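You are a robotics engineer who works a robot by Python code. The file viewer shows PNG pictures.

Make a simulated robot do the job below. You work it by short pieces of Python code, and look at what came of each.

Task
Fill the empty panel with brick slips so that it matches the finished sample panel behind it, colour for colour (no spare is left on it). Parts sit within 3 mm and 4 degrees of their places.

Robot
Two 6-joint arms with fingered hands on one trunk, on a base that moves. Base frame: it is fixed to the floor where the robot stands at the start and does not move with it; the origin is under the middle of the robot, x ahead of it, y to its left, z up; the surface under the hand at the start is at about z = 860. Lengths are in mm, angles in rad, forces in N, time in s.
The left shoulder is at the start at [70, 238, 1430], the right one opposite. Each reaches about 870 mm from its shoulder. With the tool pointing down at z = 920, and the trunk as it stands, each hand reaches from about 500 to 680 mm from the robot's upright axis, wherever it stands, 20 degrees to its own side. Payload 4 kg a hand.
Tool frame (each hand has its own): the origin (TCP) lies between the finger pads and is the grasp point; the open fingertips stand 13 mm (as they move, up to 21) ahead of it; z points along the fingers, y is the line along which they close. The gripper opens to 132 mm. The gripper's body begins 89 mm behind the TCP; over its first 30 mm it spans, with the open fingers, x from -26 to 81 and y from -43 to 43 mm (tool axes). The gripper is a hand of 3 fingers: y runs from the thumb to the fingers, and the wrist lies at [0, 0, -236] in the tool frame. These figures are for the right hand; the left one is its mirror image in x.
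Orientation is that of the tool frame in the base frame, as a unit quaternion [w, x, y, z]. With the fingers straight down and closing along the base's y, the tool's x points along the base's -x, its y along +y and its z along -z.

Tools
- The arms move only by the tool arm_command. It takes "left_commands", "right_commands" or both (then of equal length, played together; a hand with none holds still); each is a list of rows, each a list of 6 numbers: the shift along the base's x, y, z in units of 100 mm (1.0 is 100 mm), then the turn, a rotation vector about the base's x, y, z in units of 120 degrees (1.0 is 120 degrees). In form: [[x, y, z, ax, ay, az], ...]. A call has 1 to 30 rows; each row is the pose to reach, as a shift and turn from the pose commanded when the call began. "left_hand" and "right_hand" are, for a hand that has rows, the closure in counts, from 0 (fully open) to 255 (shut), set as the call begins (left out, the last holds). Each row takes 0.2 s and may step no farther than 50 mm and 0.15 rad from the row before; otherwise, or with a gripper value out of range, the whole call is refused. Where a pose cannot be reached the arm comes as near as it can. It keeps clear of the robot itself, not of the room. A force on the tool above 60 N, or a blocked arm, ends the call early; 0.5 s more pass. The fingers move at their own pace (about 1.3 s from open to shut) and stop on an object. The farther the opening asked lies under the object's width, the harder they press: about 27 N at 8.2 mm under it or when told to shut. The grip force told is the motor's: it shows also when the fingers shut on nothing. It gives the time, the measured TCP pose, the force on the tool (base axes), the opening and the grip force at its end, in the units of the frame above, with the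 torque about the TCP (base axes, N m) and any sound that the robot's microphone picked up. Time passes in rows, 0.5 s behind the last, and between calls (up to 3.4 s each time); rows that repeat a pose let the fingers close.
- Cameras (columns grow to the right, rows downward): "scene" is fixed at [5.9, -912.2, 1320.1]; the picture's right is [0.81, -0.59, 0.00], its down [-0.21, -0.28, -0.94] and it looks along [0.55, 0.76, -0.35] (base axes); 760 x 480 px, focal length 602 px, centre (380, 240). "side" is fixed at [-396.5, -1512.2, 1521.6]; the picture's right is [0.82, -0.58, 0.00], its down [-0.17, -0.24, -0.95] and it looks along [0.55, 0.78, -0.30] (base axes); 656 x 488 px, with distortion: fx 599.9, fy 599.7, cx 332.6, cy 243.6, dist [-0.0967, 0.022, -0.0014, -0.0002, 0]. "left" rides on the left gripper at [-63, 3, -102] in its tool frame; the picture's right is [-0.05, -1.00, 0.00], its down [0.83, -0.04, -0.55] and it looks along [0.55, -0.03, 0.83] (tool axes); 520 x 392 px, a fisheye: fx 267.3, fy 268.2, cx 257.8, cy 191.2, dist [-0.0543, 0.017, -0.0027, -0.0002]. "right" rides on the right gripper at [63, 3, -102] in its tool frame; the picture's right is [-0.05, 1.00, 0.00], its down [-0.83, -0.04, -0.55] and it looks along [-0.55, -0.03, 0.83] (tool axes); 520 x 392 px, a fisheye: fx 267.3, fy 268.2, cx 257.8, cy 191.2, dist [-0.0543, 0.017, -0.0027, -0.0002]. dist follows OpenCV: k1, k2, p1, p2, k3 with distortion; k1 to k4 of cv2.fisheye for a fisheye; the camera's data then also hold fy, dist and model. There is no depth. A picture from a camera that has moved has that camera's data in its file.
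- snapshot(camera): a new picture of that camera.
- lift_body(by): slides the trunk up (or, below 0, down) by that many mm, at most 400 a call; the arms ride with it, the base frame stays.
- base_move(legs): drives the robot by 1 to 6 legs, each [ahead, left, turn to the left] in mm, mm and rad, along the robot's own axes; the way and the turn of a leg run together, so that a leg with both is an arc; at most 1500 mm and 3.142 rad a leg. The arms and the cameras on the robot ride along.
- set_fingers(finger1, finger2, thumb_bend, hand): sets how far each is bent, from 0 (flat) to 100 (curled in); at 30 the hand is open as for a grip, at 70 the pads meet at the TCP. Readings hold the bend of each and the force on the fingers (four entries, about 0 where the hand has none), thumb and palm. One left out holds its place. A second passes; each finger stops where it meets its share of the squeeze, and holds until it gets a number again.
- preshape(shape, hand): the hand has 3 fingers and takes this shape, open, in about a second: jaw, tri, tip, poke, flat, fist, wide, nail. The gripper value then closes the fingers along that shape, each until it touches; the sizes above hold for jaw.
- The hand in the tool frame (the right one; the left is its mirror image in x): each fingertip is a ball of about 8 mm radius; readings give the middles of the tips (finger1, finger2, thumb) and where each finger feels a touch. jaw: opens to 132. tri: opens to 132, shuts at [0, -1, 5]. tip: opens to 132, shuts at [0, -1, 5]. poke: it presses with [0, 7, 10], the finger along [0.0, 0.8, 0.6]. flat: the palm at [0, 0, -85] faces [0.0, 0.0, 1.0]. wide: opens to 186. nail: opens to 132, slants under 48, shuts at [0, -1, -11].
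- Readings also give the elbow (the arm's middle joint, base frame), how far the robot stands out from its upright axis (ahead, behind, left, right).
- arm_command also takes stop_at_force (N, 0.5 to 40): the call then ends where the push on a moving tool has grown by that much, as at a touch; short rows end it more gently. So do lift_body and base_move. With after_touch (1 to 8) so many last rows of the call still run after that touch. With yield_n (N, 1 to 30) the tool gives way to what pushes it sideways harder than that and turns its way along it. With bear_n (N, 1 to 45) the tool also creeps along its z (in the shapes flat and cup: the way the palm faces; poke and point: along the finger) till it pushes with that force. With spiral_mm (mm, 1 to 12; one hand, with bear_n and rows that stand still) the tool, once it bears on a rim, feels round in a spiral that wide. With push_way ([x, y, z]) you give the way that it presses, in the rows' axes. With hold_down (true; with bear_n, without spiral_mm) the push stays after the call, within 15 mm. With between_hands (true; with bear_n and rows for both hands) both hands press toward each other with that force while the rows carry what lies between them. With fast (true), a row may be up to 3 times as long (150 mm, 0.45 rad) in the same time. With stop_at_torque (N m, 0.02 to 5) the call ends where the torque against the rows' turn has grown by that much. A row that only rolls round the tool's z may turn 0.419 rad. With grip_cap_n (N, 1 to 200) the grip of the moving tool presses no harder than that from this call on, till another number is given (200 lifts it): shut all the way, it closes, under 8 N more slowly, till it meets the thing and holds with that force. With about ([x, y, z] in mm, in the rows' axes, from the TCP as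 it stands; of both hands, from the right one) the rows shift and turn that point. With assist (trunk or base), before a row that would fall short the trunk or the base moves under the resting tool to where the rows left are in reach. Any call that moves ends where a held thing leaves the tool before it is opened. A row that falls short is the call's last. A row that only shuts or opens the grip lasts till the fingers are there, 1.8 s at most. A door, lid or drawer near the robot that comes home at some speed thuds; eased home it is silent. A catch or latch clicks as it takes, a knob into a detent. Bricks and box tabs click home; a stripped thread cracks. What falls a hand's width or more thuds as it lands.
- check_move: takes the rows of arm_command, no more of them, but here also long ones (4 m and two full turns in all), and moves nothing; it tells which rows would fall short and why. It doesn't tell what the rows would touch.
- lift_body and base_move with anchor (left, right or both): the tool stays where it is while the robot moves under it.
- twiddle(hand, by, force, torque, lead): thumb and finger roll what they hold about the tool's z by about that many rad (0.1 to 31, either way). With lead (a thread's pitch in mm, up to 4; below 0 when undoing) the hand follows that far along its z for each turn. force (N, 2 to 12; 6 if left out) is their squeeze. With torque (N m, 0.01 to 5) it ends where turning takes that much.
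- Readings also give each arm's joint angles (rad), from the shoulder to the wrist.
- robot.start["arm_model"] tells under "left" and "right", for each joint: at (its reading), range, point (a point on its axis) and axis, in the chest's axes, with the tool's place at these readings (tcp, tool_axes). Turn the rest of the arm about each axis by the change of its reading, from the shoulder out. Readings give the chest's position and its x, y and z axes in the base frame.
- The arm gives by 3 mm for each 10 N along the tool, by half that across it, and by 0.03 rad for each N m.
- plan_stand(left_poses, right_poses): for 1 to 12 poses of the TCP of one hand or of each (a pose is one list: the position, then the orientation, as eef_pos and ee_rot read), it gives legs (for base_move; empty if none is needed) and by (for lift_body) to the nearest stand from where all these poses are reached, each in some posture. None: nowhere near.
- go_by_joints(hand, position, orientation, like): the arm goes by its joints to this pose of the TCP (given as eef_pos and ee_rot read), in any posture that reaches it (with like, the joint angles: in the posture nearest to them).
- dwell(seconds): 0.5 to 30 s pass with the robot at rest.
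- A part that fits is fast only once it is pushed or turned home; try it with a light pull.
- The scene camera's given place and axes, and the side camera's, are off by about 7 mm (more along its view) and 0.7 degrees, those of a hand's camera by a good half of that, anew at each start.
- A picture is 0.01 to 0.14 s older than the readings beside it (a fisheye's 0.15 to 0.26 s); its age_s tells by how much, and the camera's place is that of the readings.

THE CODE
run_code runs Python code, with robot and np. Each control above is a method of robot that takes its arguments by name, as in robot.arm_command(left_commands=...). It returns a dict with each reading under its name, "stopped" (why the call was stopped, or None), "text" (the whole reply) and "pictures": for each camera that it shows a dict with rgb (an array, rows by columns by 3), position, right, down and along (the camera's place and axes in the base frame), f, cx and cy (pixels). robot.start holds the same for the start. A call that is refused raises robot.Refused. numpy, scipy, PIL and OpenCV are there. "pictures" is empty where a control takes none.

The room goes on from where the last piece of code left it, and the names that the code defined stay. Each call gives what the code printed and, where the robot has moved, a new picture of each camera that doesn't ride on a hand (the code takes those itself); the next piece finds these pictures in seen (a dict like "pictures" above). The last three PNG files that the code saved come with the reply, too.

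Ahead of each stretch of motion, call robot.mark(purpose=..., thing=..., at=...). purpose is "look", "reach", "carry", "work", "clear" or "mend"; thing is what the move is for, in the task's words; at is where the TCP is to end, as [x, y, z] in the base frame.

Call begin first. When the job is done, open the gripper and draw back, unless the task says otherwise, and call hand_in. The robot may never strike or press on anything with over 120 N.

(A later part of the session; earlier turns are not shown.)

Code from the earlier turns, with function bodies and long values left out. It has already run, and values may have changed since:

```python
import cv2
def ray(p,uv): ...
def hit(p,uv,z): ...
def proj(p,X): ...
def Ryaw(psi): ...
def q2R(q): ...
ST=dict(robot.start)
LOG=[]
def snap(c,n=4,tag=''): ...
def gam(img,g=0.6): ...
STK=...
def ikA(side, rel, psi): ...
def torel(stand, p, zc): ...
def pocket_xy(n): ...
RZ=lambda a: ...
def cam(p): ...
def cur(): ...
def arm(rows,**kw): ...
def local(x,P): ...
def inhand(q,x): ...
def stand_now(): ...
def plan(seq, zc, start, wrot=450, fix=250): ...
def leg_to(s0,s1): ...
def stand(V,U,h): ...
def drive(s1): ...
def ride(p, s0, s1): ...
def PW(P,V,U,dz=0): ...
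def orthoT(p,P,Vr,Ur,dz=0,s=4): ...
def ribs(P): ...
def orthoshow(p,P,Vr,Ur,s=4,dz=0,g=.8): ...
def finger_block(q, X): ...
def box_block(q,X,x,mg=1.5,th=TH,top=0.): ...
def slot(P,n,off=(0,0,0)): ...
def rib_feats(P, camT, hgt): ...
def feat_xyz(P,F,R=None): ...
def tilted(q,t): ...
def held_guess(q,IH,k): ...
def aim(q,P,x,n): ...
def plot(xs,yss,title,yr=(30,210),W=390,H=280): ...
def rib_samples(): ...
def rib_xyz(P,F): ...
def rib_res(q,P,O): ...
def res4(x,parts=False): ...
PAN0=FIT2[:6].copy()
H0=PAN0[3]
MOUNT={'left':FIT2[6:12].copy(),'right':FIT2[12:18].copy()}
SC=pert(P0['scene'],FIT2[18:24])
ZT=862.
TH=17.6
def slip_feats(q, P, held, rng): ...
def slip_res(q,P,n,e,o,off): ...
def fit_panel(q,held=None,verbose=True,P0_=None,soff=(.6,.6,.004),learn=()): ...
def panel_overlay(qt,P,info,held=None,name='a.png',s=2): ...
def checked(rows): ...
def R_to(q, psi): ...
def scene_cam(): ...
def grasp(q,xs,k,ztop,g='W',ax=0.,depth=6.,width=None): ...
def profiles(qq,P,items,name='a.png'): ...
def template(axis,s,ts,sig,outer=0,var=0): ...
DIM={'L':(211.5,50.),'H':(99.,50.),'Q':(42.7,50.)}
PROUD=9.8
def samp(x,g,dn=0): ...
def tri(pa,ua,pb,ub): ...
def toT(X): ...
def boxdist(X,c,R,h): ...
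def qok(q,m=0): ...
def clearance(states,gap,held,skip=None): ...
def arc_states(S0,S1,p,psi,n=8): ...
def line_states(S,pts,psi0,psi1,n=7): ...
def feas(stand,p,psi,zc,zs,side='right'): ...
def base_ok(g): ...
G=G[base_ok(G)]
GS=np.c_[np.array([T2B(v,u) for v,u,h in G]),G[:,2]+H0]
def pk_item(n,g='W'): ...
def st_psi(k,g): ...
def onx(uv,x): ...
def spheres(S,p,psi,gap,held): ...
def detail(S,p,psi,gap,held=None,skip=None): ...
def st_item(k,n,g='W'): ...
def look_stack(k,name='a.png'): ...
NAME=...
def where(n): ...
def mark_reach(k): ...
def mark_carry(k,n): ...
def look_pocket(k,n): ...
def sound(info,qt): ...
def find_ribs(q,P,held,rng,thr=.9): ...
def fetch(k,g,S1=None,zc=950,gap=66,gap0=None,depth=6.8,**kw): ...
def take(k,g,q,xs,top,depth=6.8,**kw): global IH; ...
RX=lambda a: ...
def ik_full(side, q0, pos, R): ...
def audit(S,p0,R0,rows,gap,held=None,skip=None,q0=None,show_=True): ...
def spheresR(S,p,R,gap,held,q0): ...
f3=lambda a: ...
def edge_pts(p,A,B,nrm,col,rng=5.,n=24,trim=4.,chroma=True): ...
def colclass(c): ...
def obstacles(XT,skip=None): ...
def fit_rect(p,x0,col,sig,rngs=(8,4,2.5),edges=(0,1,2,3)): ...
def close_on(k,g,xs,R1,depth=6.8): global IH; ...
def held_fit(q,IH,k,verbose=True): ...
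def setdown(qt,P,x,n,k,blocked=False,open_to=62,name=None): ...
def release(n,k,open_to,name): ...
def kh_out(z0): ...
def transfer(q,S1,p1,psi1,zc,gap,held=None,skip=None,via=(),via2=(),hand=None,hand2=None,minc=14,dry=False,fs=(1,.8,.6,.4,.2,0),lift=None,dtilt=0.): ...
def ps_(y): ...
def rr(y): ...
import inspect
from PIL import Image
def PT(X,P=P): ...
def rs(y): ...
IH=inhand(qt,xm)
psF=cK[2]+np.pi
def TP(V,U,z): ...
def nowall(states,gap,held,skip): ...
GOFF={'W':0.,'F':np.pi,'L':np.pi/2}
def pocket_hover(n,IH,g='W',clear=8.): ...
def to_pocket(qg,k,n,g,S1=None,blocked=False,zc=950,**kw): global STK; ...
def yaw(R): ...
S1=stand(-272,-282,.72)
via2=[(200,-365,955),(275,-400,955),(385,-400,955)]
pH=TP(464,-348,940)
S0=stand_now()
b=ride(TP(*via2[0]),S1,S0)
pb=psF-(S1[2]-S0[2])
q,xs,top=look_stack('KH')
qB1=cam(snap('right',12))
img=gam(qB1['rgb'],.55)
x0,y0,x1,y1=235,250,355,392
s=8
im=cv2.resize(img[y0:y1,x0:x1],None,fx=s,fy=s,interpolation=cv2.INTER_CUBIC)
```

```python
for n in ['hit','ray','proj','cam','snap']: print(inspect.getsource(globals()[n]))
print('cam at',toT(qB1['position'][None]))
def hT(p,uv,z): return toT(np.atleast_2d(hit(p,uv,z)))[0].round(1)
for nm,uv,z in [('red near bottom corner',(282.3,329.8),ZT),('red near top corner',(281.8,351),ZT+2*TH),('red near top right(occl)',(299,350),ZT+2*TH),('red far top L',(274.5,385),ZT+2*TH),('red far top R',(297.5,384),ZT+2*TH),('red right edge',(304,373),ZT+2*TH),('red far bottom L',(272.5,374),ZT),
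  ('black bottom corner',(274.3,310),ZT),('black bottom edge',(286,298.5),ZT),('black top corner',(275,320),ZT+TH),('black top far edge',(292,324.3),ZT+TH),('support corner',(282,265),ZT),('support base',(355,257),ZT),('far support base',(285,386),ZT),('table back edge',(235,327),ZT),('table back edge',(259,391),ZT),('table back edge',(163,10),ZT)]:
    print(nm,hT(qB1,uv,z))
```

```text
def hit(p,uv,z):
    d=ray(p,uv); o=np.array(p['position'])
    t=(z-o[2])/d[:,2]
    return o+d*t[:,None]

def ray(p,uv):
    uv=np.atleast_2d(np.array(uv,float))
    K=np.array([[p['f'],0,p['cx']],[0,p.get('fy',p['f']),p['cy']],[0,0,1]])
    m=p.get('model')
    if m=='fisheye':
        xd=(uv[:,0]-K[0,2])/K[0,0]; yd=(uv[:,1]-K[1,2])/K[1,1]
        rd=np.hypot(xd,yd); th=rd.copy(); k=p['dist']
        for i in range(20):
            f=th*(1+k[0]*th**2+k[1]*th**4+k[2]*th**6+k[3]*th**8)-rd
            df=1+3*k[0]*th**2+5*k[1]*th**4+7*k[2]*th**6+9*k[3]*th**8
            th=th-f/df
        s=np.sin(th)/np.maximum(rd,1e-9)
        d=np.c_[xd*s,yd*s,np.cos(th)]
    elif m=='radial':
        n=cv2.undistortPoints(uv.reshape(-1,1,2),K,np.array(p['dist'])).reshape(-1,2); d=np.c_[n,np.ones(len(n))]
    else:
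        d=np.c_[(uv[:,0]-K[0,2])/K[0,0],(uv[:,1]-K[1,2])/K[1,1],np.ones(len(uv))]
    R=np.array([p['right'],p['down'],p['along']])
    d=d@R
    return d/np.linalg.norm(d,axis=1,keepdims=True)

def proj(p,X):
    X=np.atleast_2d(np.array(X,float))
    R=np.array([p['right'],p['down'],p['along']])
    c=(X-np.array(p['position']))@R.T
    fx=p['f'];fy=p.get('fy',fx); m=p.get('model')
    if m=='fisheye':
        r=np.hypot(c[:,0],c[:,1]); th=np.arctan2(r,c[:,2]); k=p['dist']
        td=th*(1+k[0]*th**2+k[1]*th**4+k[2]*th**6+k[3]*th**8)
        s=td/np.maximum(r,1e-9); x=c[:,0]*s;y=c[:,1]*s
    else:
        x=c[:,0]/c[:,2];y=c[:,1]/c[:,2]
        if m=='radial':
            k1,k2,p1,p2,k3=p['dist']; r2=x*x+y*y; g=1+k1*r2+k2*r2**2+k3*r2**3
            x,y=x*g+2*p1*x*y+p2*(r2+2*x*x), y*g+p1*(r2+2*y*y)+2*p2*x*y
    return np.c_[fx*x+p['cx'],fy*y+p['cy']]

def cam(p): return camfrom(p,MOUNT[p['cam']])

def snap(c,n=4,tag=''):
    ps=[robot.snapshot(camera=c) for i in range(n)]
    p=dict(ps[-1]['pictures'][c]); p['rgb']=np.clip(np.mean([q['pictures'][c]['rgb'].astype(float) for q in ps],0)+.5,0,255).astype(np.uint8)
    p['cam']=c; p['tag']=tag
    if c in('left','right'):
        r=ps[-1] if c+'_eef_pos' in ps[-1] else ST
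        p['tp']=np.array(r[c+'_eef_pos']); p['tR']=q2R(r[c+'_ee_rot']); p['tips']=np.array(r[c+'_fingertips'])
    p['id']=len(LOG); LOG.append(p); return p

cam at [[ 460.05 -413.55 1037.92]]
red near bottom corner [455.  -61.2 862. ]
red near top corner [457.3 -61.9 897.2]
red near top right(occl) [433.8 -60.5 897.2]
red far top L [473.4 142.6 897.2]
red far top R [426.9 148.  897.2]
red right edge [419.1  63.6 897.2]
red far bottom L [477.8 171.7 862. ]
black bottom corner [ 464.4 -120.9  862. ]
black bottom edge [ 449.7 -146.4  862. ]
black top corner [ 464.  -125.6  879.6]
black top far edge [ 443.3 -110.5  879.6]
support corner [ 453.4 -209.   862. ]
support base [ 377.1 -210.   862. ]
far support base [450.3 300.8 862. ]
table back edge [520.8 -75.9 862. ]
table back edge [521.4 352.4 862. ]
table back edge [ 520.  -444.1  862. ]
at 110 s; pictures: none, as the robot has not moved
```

```python
sB1=snap('scene',10)
xs2=xs.copy(); xs2[:2]+=RZ(H0)[:2,:2]@[-1.8,0]
print(detail(stand_now(),np.r_[xs2[:2]+RZ(H0)[:2,:2]@[0,-18],895],psF,62,skip='KH'))
qg=take('KH','F',q,xs2,top,ax=18.)
qB2=cam(snap('right',12)); sB2=snap('scene',10)
Image.fromarray(cv2.resize(gam(qB2['rgb'],.6),None,fx=2.5,fy=2.5,interpolation=cv2.INTER_CUBIC)).save('b.png')
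```

```text
{'sample': 25, 'wall': 2, 'table': 20, 'KL': 28}
grasp shift [  4.9    4.84 -43.38] -0.035
right t 111.3 pos [ 917.2 -199.4  896.7] yaw 3.190 tilt [-5.59 -2.96] F [0.8, -0.2, -0.1] T [0.0, -0.01, -0.03] gap 62.3 grip 0.1 q [0.536, 0.56, 0.0, 0.78, 0.48, -1.414, -2.749] stop None
right t 112.3 pos [ 917.4 -200.7  897. ] yaw 3.188 tilt [-5.59 -2.96] F [-0.4, 0.3, -0.5] T [-0.02, 0.0, -0.03] gap 45.9 grip 26.8 q [0.536, 0.559, 0.0, 0.78, 0.48, -1.414, -2.749] stop None
in hand [-16.85  -0.59  -1.14] yaw -3.1542 [(0, 16, -0.3, 0.3), (1, 25, 0.11, 0.19), (2, 16, -0.16, 0.16), (3, 17, 0.27, 0.29)] tips [[12.6, 31.3, 5.1], [-12.4, 29.5, 4.8], [1.0, -29.8, 2.7]] [12.0, 11.9, 0.0, 0.0, 24.0, 0.1]
at 112 s; pictures: scene, side, a.png, b.png
```

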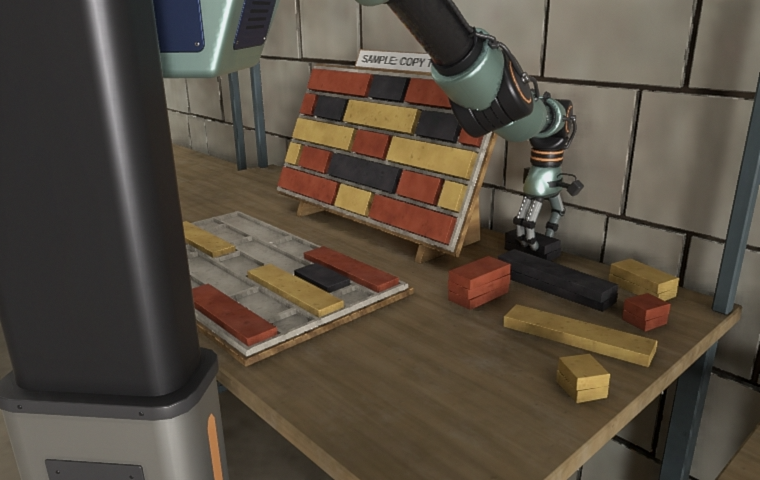

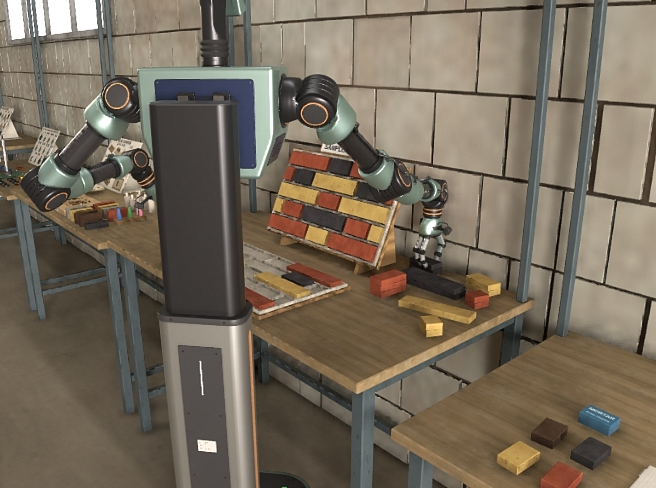

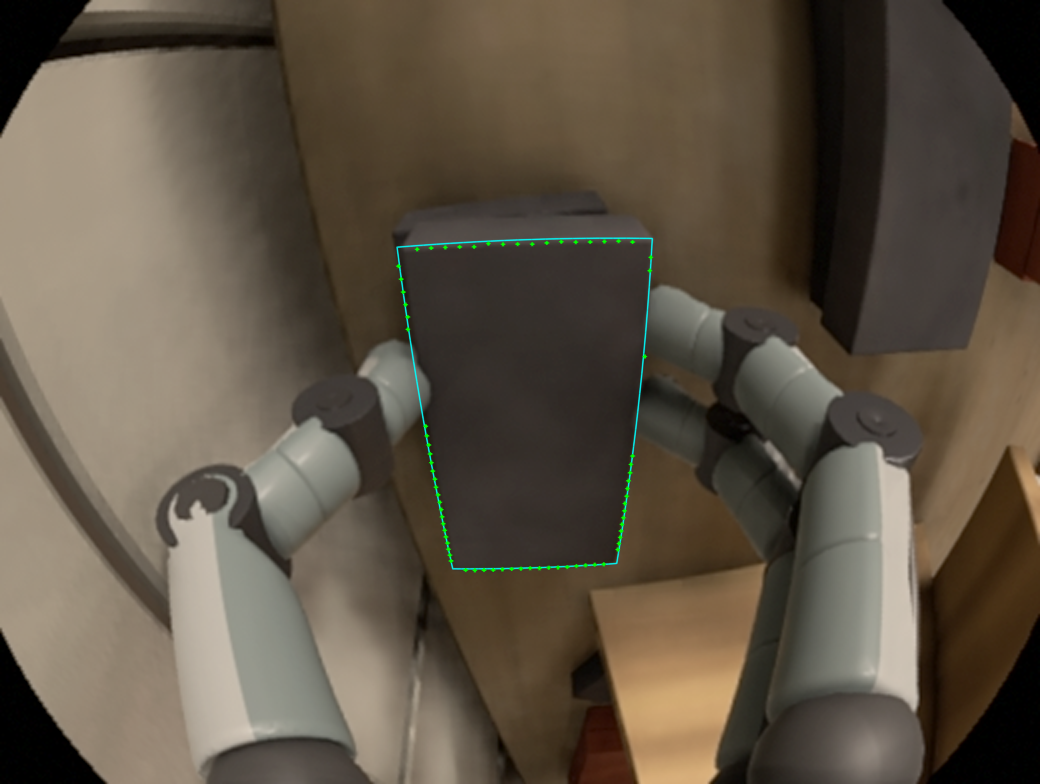

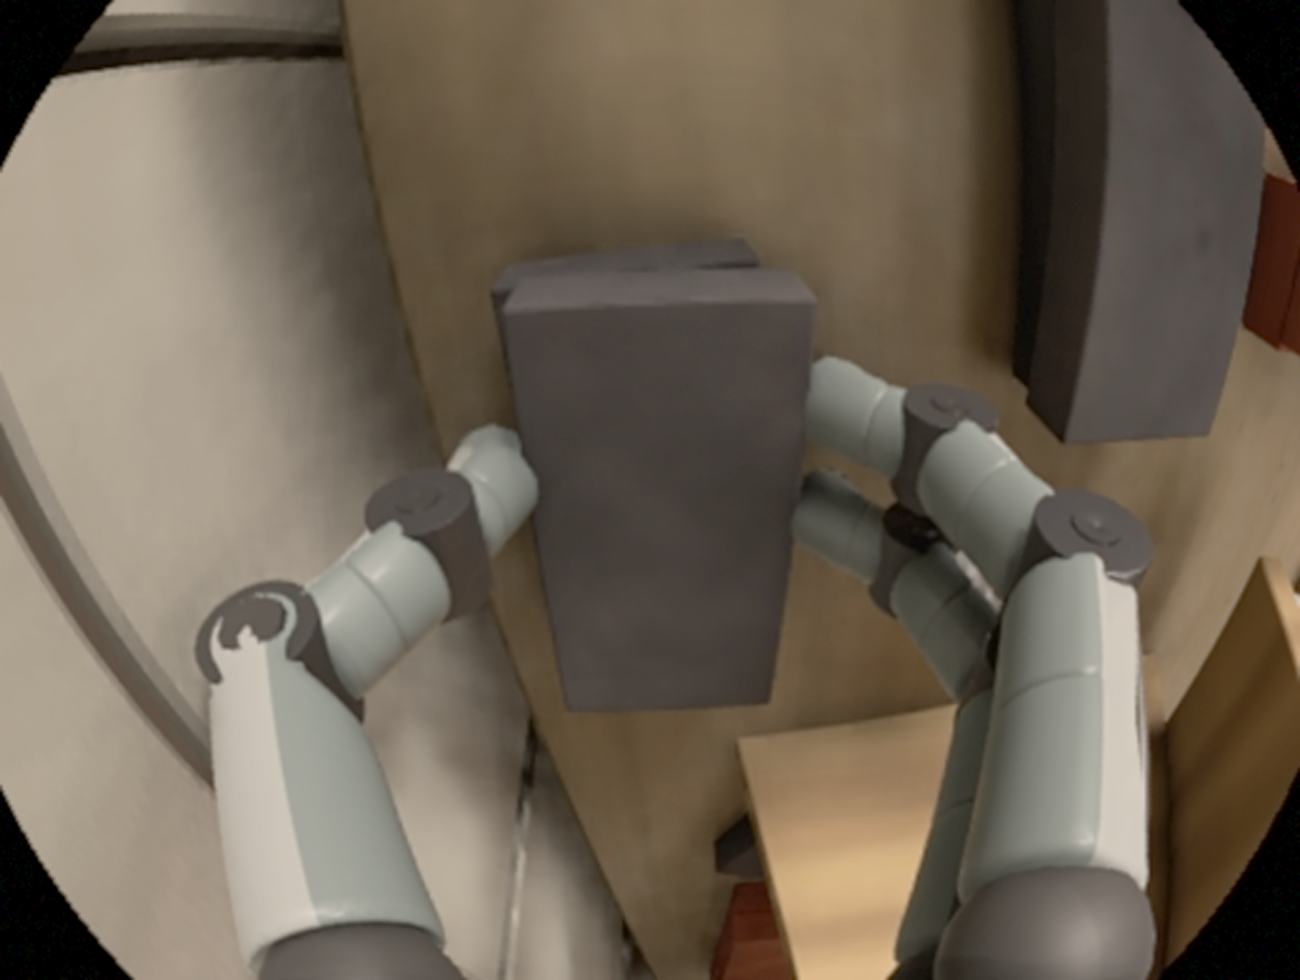

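```python
it=pk_item('5C'); m=feas(GS,it[1],it[2]+np.pi,1430,it[3])&base_ok(G); g=G[m]
d=np.linalg.norm(g[:,:2]-[-272,-282],axis=1)+450*abs(g[:,2]-.72); o=np.argsort(d)[:8]; print(np.c_[g[o],d[o]])
z0=qg['tp'][2]; tgt,psi=pocket_hover('5C',IH,'F',7.)
for s in [(-320,-200,.9),(-360,-160,.72),(-380,-200,.72)]:
    S1=stand(*s); print(s,ikA('right',torel(S1,tgt,1430),psi-S1[2]))
    try: transfer(qg,S1,tgt,psi,950,45,(99,50),skip='KH',via=[(464,-352,z0+22),(385,-400,945),(275,-400,952),(195,-355,952)],lift=z0+8,minc=-1,dry=True)
    except AssertionError: print('no')
```

```text
[[-400.   -240.      0.8   170.71]
 [-360.   -180.      0.8   170.71]
 [-380.   -200.      0.8   171.6 ]
 [-360.   -260.      0.9   171.71]
 [-340.   -220.      0.9   173.02]
 [-320.   -280.      1.    174.04]
 [-340.   -160.      0.8   175.67]
 [-320.   -200.      0.9   176.02]]
(-320, -200, 0.9) [[ 0.01 -0.01  0.    1.74 -0.01 -1.75 -2.24]]
clearance (5.2, 'wall') share before the drive 1
(-360, -160, 0.72) [[ 0.13 -0.08  0.    1.59 -0.08 -1.73 -2.42]]
clearance (5.2, 'wall') share before the drive 1
(-380, -200, 0.72) [[ 0.27 -0.11  0.    1.42 -0.1  -1.68 -2.4 ]]
clearance (0.7, 'sample') share before the drive 1
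at 112 s; pictures: none, as the robot has not moved
```

```python
S1=stand(-345,-172,.8); S0=stand_now(); via=[(464,-352,z0+22),(385,-400,945),(275,-400,952),(195,-355,952)]
b=ride(np.r_[tgt[:2],950],S1,S0); pts=[np.r_[qg['tp'][:2],z0+8]]+[TP(*v) for v in via]+[b]; pb=psi-(S1[2]-S0[2])
c=nowall(line_states(S0,pts,yaw(qg['tR']),pb)+arc_states(S0,S1,b,pb),45,(99,50),'KH'); print(c[0],c[1].min(0),c[1].max(0),toT(b[None]))
assert c[0][0]>10
qt,P,x,info=to_pocket(qg,'KH','5C','F',S1,skip='KH',via=via,lift=z0+8,minc=3,fs=(1,))
```

```text
(16.1, 'RH') [-0.45 -0.03  0.    0.8  -0.03 -1.9  -2.74] [ 0.53  1.09  0.    2.14  0.99 -1.31 -1.94] [[ 208.5  -159.48  950.  ]]
clearance (5.2, 'wall') share before the drive 1
right t 115.9 pos [637.5 -46.5 950.2] yaw 3.173 tilt [-1.39 -1.44] F [0.1, 1.0, -1.8] T [-0.02, -0.01, -0.03] gap 45.0 grip 26.9 q [0.096, -0.028, 0.0, 1.801, -0.031, -1.899, -2.346] stop None
drive [ 19.46 126.9    0.08] aim [  89.85 -118.46    0.91] got [88.7, -119.6, 0.919] t 117.7 stop None
right t 119.2 pos [541.6  86.2 903.6] yaw 3.249 tilt [-1.34 -1.49] F [0.5, 0.2, -1.0] T [-0.03, 0.0, 0.0] gap 45.0 grip 27.3 q [0.075, -0.017, 0.0, 1.681, -0.017, -1.756, -2.34] stop None
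panel dV,dU [-1.8   1.52] dz 2.00 dyaw -0.0004 tilt [-0.68  0.82] sd [0.29 0.47 0.32] ribs 23 1 slip pts 24 med [0.28, 0.11]
held in hand [-17.33  -1.08   1.8 ] was [-16.85  -0.59  -1.14] yaw in hand -3.1489 pitch,roll [-0.75 -4.06] [(0, 16, 0.01, 0.3), (1, 24, 0.07, 0.18), (2, 13, -0.01, 0.12), (3, 4, 0.36, 0.36)]
aim [-3.8   1.74] 0.0079 underside 2.2
at 119 s; pictures: scene, side, b.png
```

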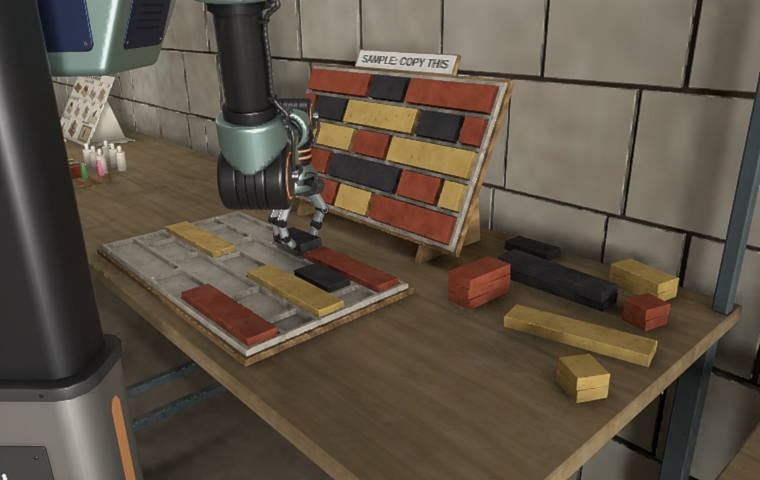

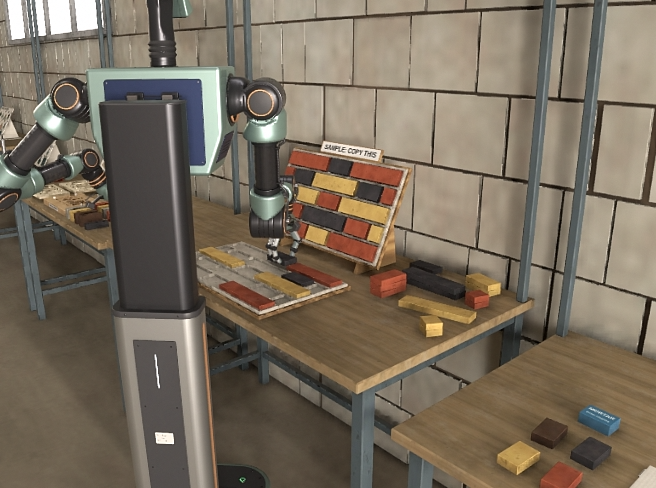

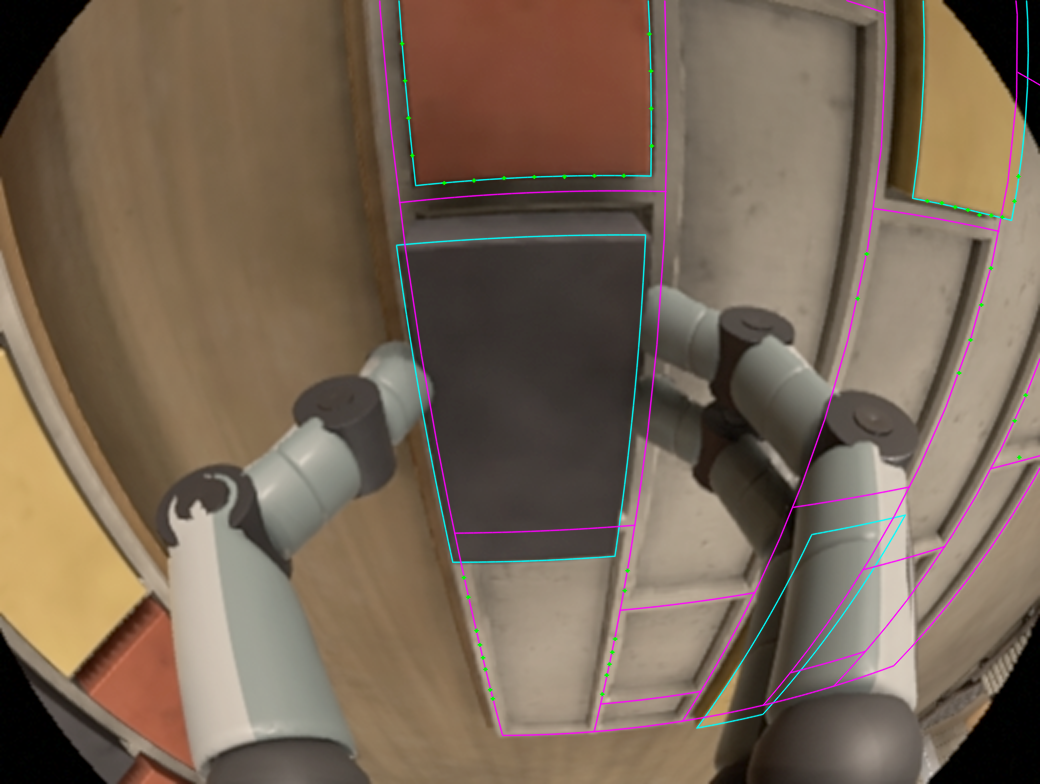

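```python
def setdown(qt,P,x,n,k,blocked=False,open_to=62,name=None):
    name=name or NAME[k]+' brick slip in its pocket'
    d,dyaw=aim(qt,P,x,n); low=min((qt['tR']@np.array(t))[2] for t in ST['right_fingertips'])
    zt=P[2]-low+8.3+(PROUD+.2 if blocked else 0); dz=zt-qt['tp'][2]; a=dyaw/np.radians(120); und=x[3]-TH-P[2]
    print('set: shift',d,'%.4f'%dyaw,'dz %.1f'%dz,'underside then %.1f over the ribs'%(und+dz))
    assert np.abs(d).max()<12 and -25<dz<3
    nn=max(2,int(np.ceil(-dz/3.2))); f=(np.arange(1,nn+1)/nn)**1.15*dz; fx=np.minimum(1,np.arange(1,nn+1)/(1 if np.linalg.norm(d)<6 else 2))
    i=int(np.argmax(fx>=1)); lim=min(0,2.-und)
    if f[i]<lim and np.linalg.norm(d)>1.5:   # be centred before the ribs are reached
        m=int(np.ceil((lim-dz)/3.5)); f=np.r_[np.linspace(0,lim,i+2)[1:],np.linspace(lim,dz,m+1)[1:]]; fx=np.r_[fx[:i+1],np.ones(m)]
    rows=np.c_[np.outer(fx,d)/100,f/100,0*f,0*f,fx*a]
    arm(rows,stop_at_force=6)
    q=cur(); P,qt,info=fit_panel(q,held_guess(q,IH,k)); x,E=held_fit(qt,IH,k); d,dyaw=aim(qt,P,x,n); print('left over',d,'%.4f'%dyaw,'underside %.1f'%(x[3]-TH-P[2]))
    if np.abs(d).max()>(1.6 if blocked else 2.0) or abs(dyaw)>.02:
        panel_overlay(qt,P,info,x,s=3); print('NOT RELEASED'); return False
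    return release(n,k,open_to,name)
IH=(np.array([IH[0][0],IH[0][1],1.5]),IH[1])
print(setdown(qt,P,x,'5C','KH',open_to=62))
```

```text
set: shift [-3.8   1.74] 0.0079 dz -8.0 underside then -5.8 over the ribs
right t 120.3 pos [537.4  86.8 895.3] yaw 3.259 tilt [-1.16 -4.32] F [0.0, -0.5, -1.7] T [-0.05, 0.05, -0.02] gap 45.0 grip 26.1 q [0.073, -0.031, 0.0, 1.66, -0.033, -1.735, -2.351] stop None
panel dV,dU [-1.58  0.83] dz -0.09 dyaw 0.0010 tilt [-0.58  1.21] sd [0.29 0.44 0.29] ribs 22 1 slip pts 20 med [0.37, 0.12]
held in hand [-17.38  -1.03   1.61] was [-16.85  -0.59   1.5 ] yaw in hand -3.1517 pitch,roll [-7.3  -4.63] [(0, 16, 0.07, 0.31), (1, 24, -0.02, 0.1), (2, 15, 0.07, 0.13), (3, 18, -0.06, 0.36)]
left over [0.7  0.06] 0.0030 underside -3.4
right t 121.5 pos [538.3  86.6 895.1] yaw 3.259 tilt [-2.66 -2.99] F [0.5, -0.8, 0.9] T [-0.03, 0.01, 0.02] gap 62.4 grip 0.2 q [0.072, -0.028, 0.0, 1.658, -0.03, -1.731, -2.351] stop None
panel dV,dU [-1.28  0.22] dz 2.12 dyaw 0.0015 tilt [-0.17  1.41] sd [0.27 0.43 0.26] ribs 23 2 slip pts 54 med [0.31, 0.36]
laid 5C [-0.58 -0.87 -0.01] -0.0066
  own fit dz 1.6 [-0.43 -2.83] [(0, 16, 0.06, 0.09), (1, 28, 0.05, 0.35), (2, 12, 0.06, 0.11), (3, 32, 0.01, 0.19)]
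True
at 122 s; pictures: scene, side, a.png
```

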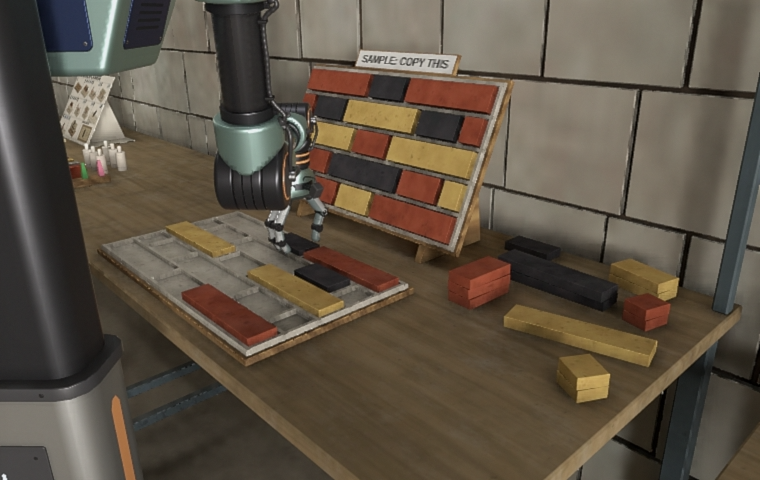

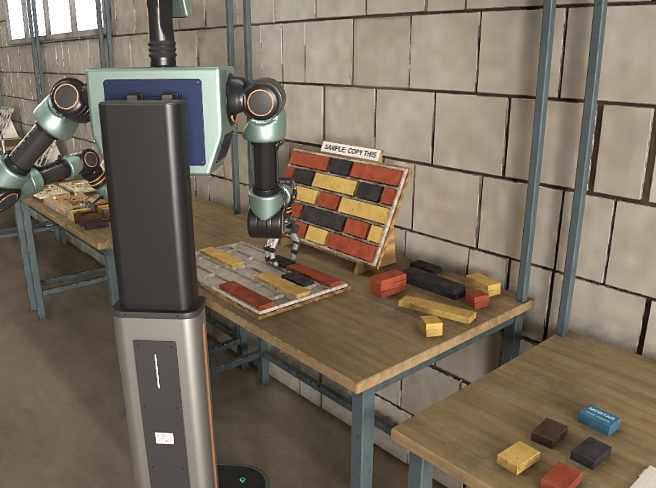

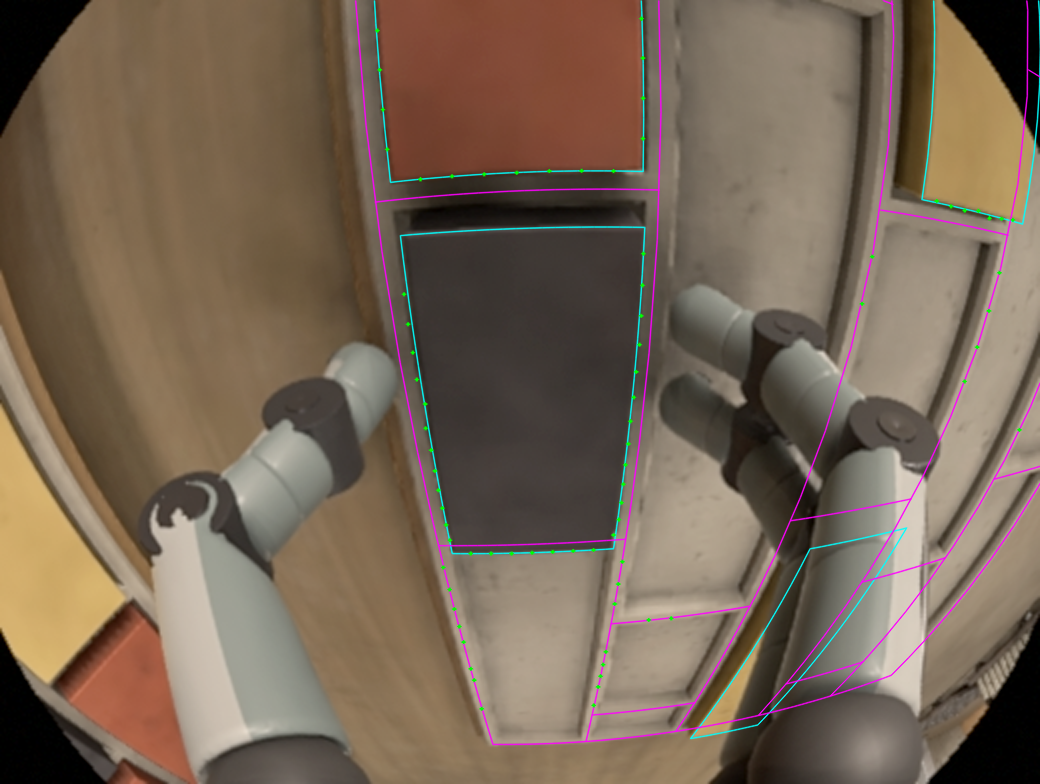

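```python
def zoom(p,box,s,name,g=.65,step=10,lines=(),pts=()):
    x0,y0,x1,y1=box; im=cv2.resize(gam(p['rgb'],g)[y0:y1,x0:x1],None,fx=s,fy=s,interpolation=cv2.INTER_CUBIC)
    for u in range(-(-x0//step)*step,x1,step): cv2.line(im,(int((u-x0+.5)*s),0),(int((u-x0+.5)*s),10),(255,255,0),1); cv2.putText(im,str(u),(int((u-x0)*s)-10,24),0,.4,(255,255,0),1)
    for v in range(-(-y0//step)*step,y1,step): cv2.line(im,(0,int((v-y0+.5)*s)),(10,int((v-y0+.5)*s)),(255,255,0),1); cv2.putText(im,str(v),(12,int((v-y0+.5)*s)+4),0,.4,(255,255,0),1)
    for L in lines:
        L=np.array(L,float); X=np.vstack([np.linspace(a,b,25) for a,b in zip(L[:-1],L[1:])]); uv=(proj(p,X)-[x0,y0]+.5)*s-.5
        cv2.polylines(im,[np.round(uv*16).astype(np.int32)],False,(0,255,255),1,cv2.LINE_AA,4)
    for X,r in pts:
        uv=proj(p,X)[0]; e=np.cross(X-p['position'],[.3,.2,1]); e/=np.linalg.norm(e); rr_=np.linalg.norm(proj(p,X+e*r)[0]-uv)*s; uv=(uv-[x0,y0]+.5)*s-.5
        cv2.circle(im,tuple(np.round(uv*16).astype(int).tolist()),int(rr_*16),(0,255,0),1,cv2.LINE_AA,4)
    Image.fromarray(im).save(name)
print(MOUNT)
sc=scene_cam() ; 
zoom(sc,(400,60,560,280),5,'a.png')
zoom(sc,(260,150,350,230),8,'b.png')
```

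```text
{'left': array([-0.13, -2.56,  1.8 ,  0.  ,  0.  , -0.01]), 'right': array([ 1.41, -2.47,  2.92,  0.  ,  0.  ,  0.  ])}
at 122 s; pictures: a.png, b.png
```

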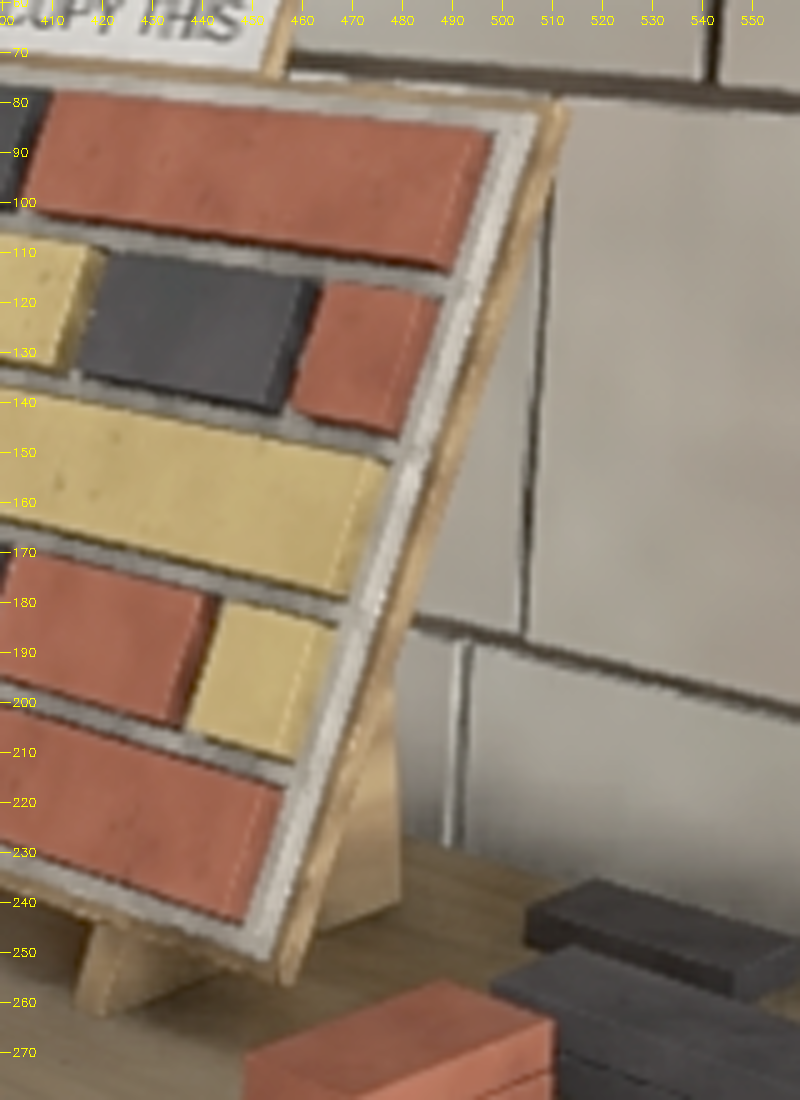

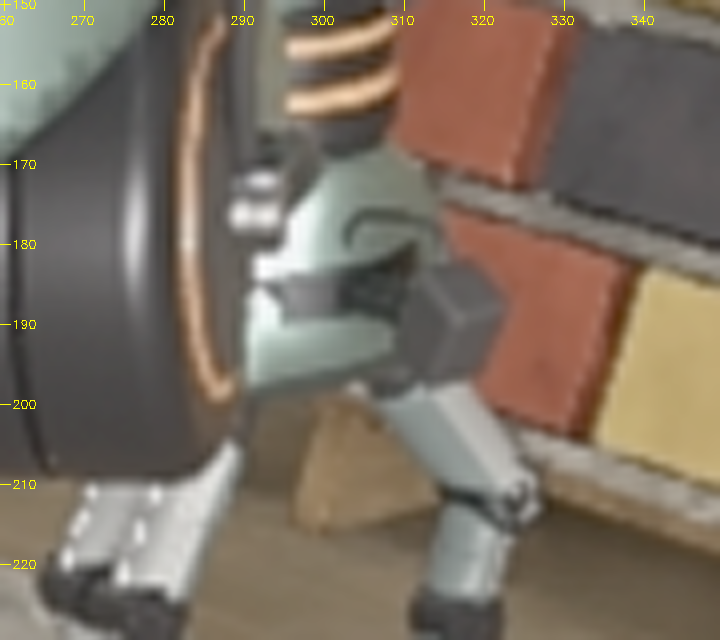

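```python
def onU(p,uv,U):
    d=ray(p,uv)[0]; o=toT(p['position'])[0]; dT=np.r_[RZ(-H0)[:2,:2]@d[:2],d[2]]; return (o+dT*(U-o[1])/dT[1]).round(1)
print('scene: support toe outer',hT(sc,(420.5,262.5),ZT),'inner',hT(sc,(414.5,260.5),ZT),'heel',hT(sc,(479.7,240),ZT))
for uv in [(420.5,262.5),(425,244),(479.7,240),(478.5,198)]: print(uv,onU(sc,uv,-209.5))
print('board');
for uv in [(458,256.5),(455,255),(513.5,80.5),(509,79.5)]: print(uv,onU(sc,uv,-297))
print('hand cam 1: support back edge')
for uv in [(282,265),(292,310),(301,350),(312,391)]: print(uv,onU(qB1,uv,-209.5))
print('board corner, cam1/cam2', toT(tri(qB1,(1177/2.5,513/2.5),qB2,(1263/2.5,560/2.5))), toT(tri(qB1,(1177/2.5,513/2.5),sc,(458,256.5))))
print('support heel tri', toT(tri(qB1,(282,265),qB2,(738/2.5,738/2.5))),hT(qB2,(738/2.5-.3,738/2.5-.3),ZT))
for uv in [(1177/2.5,513/2.5),(1243/2.5,868/2.5)]: print(onU(qB1,uv,-297))
zoom(qB1,(0,0,260,392),3,'a.png',step=20); zoom(qB2,(0,0,260,392),3,'b.png',step=20)
```

```text
scene: support toe outer [ 275.2 -206.9  862. ] inner [ 274.1 -191.7  862. ] heel [ 454. -210.  862.]
(420.5, 262.5) [ 272.5 -209.5  863.6]
(425, 244) [ 284.5 -209.5  898.8]
(479.7, 240) [ 454.6 -209.5  861.7]
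(478.5, 198) [ 443.8 -209.5  957.3]
board
(458, 256.5) [ 279.2 -297.   899.8]
(455, 255) [ 270.6 -297.   905.2]
(513.5, 80.5) [ 416.3 -297.  1200.9]
(509, 79.5) [ 402.6 -297.  1203.8]
hand cam 1: support back edge
(282, 265) [ 453.4 -209.5  862.4]
(292, 310) [ 447.7 -209.5  916.6]
(301, 350) [ 443.3 -209.5  956.8]
(312, 391) [ 437.8 -209.5  994.1]
board corner, cam1/cam2 [[ 284.2  -292.66  899.73]] [[ 282.98 -293.29  898.31]]
support heel tri [[ 454.28 -216.77  868.83]] [ 454.7 -206.9  862. ]
[ 289.  -297.   903.7]
[ 345.4 -297.  1022.1]
at 122 s; pictures: a.png, b.png
```

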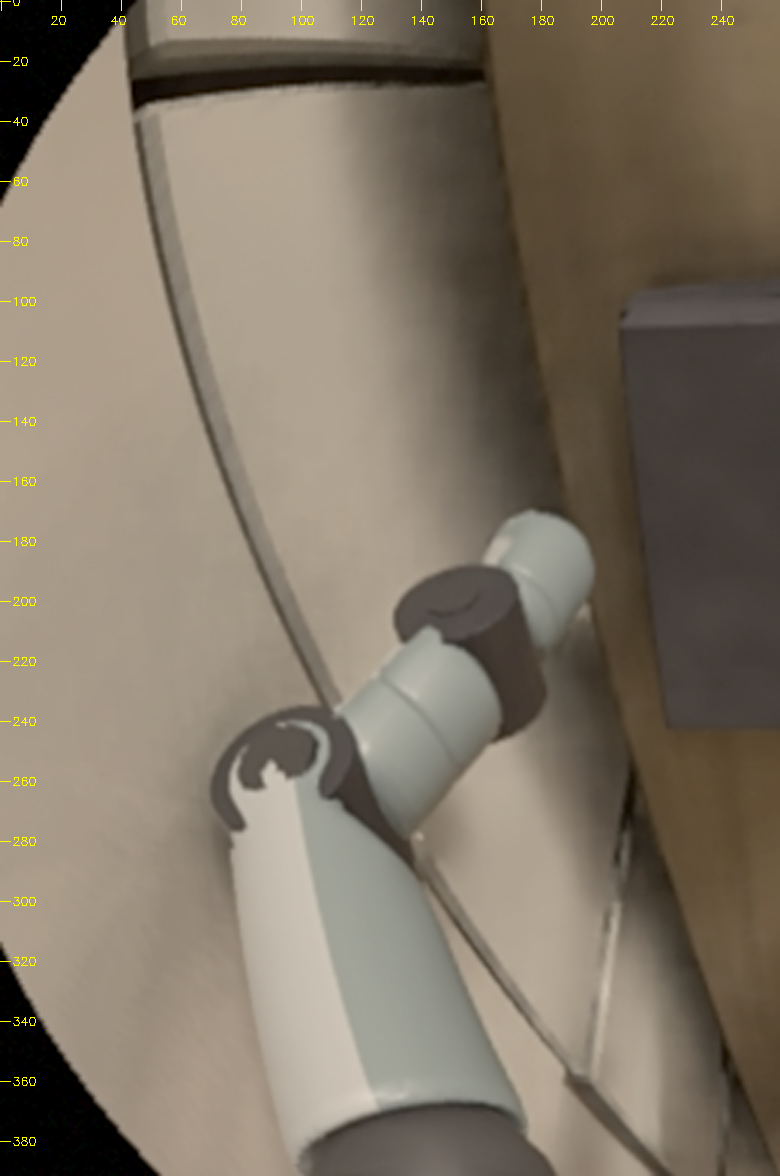

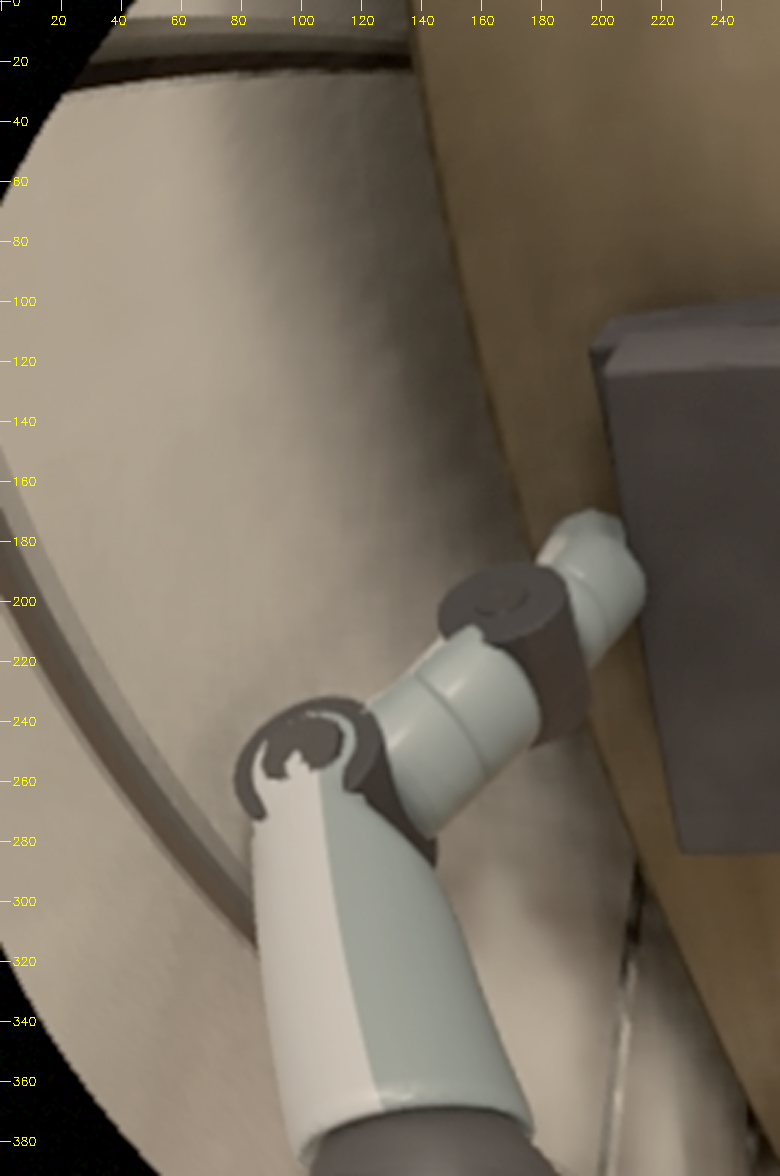

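```python
def vz(p,uv):
    d=ray(p,uv)[0]; o=toT(p['position'])[0]; dT=np.r_[RZ(-H0)[:2,:2]@d[:2],d[2]]; return o[[0,2]],dT[2]/dT[0]
A=[vz(qB1,uv) for uv in [(58,100),(72,150),(90,197),(160,318),(192,359)]]; B=[vz(qB2,uv) for uv in [(3,185),(25,233),(55,278),(80,306)]]; C=[vz(sc,uv) for uv in [(500,187.3),(540,197.5)]]
print(A,B,C,sep='\n')
for a,b in [(A[1],B[1]),(A[1],C[0]),(B[1],C[0])]:
    V=(b[0][1]-a[0][1]+a[1]*a[0][0]-b[1]*b[0][0])/(a[1]-b[1]); print(V,a[0][1]+a[1]*(V-a[0][0]))
print(toT(tri(qB1,(192,359),sc,(492,186))))
```

```text
[(array([ 460.05, 1037.92]), np.float64(-1.0455123938085193)), (array([ 460.05, 1037.92]), np.float64(-1.0385791093891052)), (array([ 460.05, 1037.92]), np.float64(-1.035450935073497)), (array([ 460.05, 1037.92]), np.float64(-1.0432433515026018)), (array([ 460.05, 1037.92]), np.float64(-1.0411413533544767))]
[(array([464.82, 996.61]), np.float64(-0.5422654393271491)), (array([464.82, 996.61]), np.float64(-0.5224493800546242)), (array([464.82, 996.61]), np.float64(-0.5146006560064973)), (array([464.82, 996.61]), np.float64(-0.5201922570172621))]
[(array([-510.25, 1318.48]), np.float64(-0.3438388104550679)), (array([-510.25, 1318.48]), np.float64(-0.3454807519935549))]
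535.270793511337 959.8044234671473
536.4533036260067 958.5762931654101
539.8703949369415 957.4013645538419
[[ 545.1  -167.2   951.92]]
at 122 s; pictures: none, as the robot has not moved
```

```python
def rectify(p,tp,R,ax,a_rng,z_rng,off=0,s=4,g=.65):
    a=np.arange(a_rng[0],a_rng[1],1/s); z=np.arange(z_rng[0],z_rng[1],1/s); A,Z=np.meshgrid(a,z)
    L=np.zeros((A.size,3)); L[:,ax]=A.ravel(); L[:,2]=Z.ravel(); L[:,1-ax]=off
    uv=proj(p,tp+L@R.T).reshape(*A.shape,2).astype(np.float32); im=cv2.remap(gam(p['rgb'],g),uv[...,0],uv[...,1],cv2.INTER_CUBIC)
    for u in range(-(-a_rng[0]//20)*20,a_rng[1],20):
        for v in range(-(-z_rng[0]//20)*20,z_rng[1],20): cv2.circle(im,(int((u-a_rng[0])*s),int((v-z_rng[0])*s)),1,(255,255,0),-1)
        cv2.putText(im,str(u),(int((u-a_rng[0])*s)-10,12),0,.4,(255,255,0),1)
    for v in range(-(-z_rng[0]//20)*20,z_rng[1],20): cv2.putText(im,str(v),(2,int((v-z_rng[0])*s)+4),0,.4,(255,255,0),1)
    print('view dir in tool',(R.T@(tp+R@[0,0,-100]-p['position'])/np.linalg.norm(tp+R@[0,0,-100]-p['position'])).round(2))
    return im
s0=dict(SC); s0['rgb']=robot.start['pictures']['scene']['rgb']
tp0=np.array(robot.start['right_eef_pos']); R0=q2R(robot.start['right_ee_rot'])
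im1=rectify(s0,tp0,R0,1,(-130,130),(-200,30),s=3); im2=rectify(s0,tp0,R0,0,(-110,130),(-200,30),s=3)
Image.fromarray(np.hstack([im1,im2])).save('a.png')
s1=dict(SC); s1['rgb']=sB1['rgb']
im1=rectify(s1,qB1['tp'],qB1['tR'],1,(-130,130),(-310,30),s=3); im2=rectify(s1,qB1['tp'],qB1['tR'],0,(-110,130),(-310,30),s=3)
Image.fromarray(np.hstack([im1,im2])).save('b.png')
print([(p['id'],p['cam'],p['tag']) for p in LOG if p['cam']!='right'])
```

```text
view dir in tool [-0.65  0.76  0.05]
view dir in tool [-0.65  0.76  0.05]
view dir in tool [-0.54 -0.81  0.24]
view dir in tool [-0.54 -0.81  0.24]
[(0, 'scene', 'start'), (1, 'side', 'start'), (2, 'left', 'start'), (4, 'left', 'look'), (5, 'scene', ''), (6, 'side', ''), (8, 'left', 'park'), (10, 'scene', ''), (11, 'side', ''), (13, 'left', 'park2'), (28, 'scene', ''), (34, 'scene', ''), (39, 'left', 'park far'), (40, 'left', 'park far'), (53, 'left', 'park 3L'), (62, 'scene', ''), (71, 'left', ''), (76, 'scene', ''), (79, 'scene', ''), (84, 'scene', '')]
at 122 s; pictures: a.png, b.png
```

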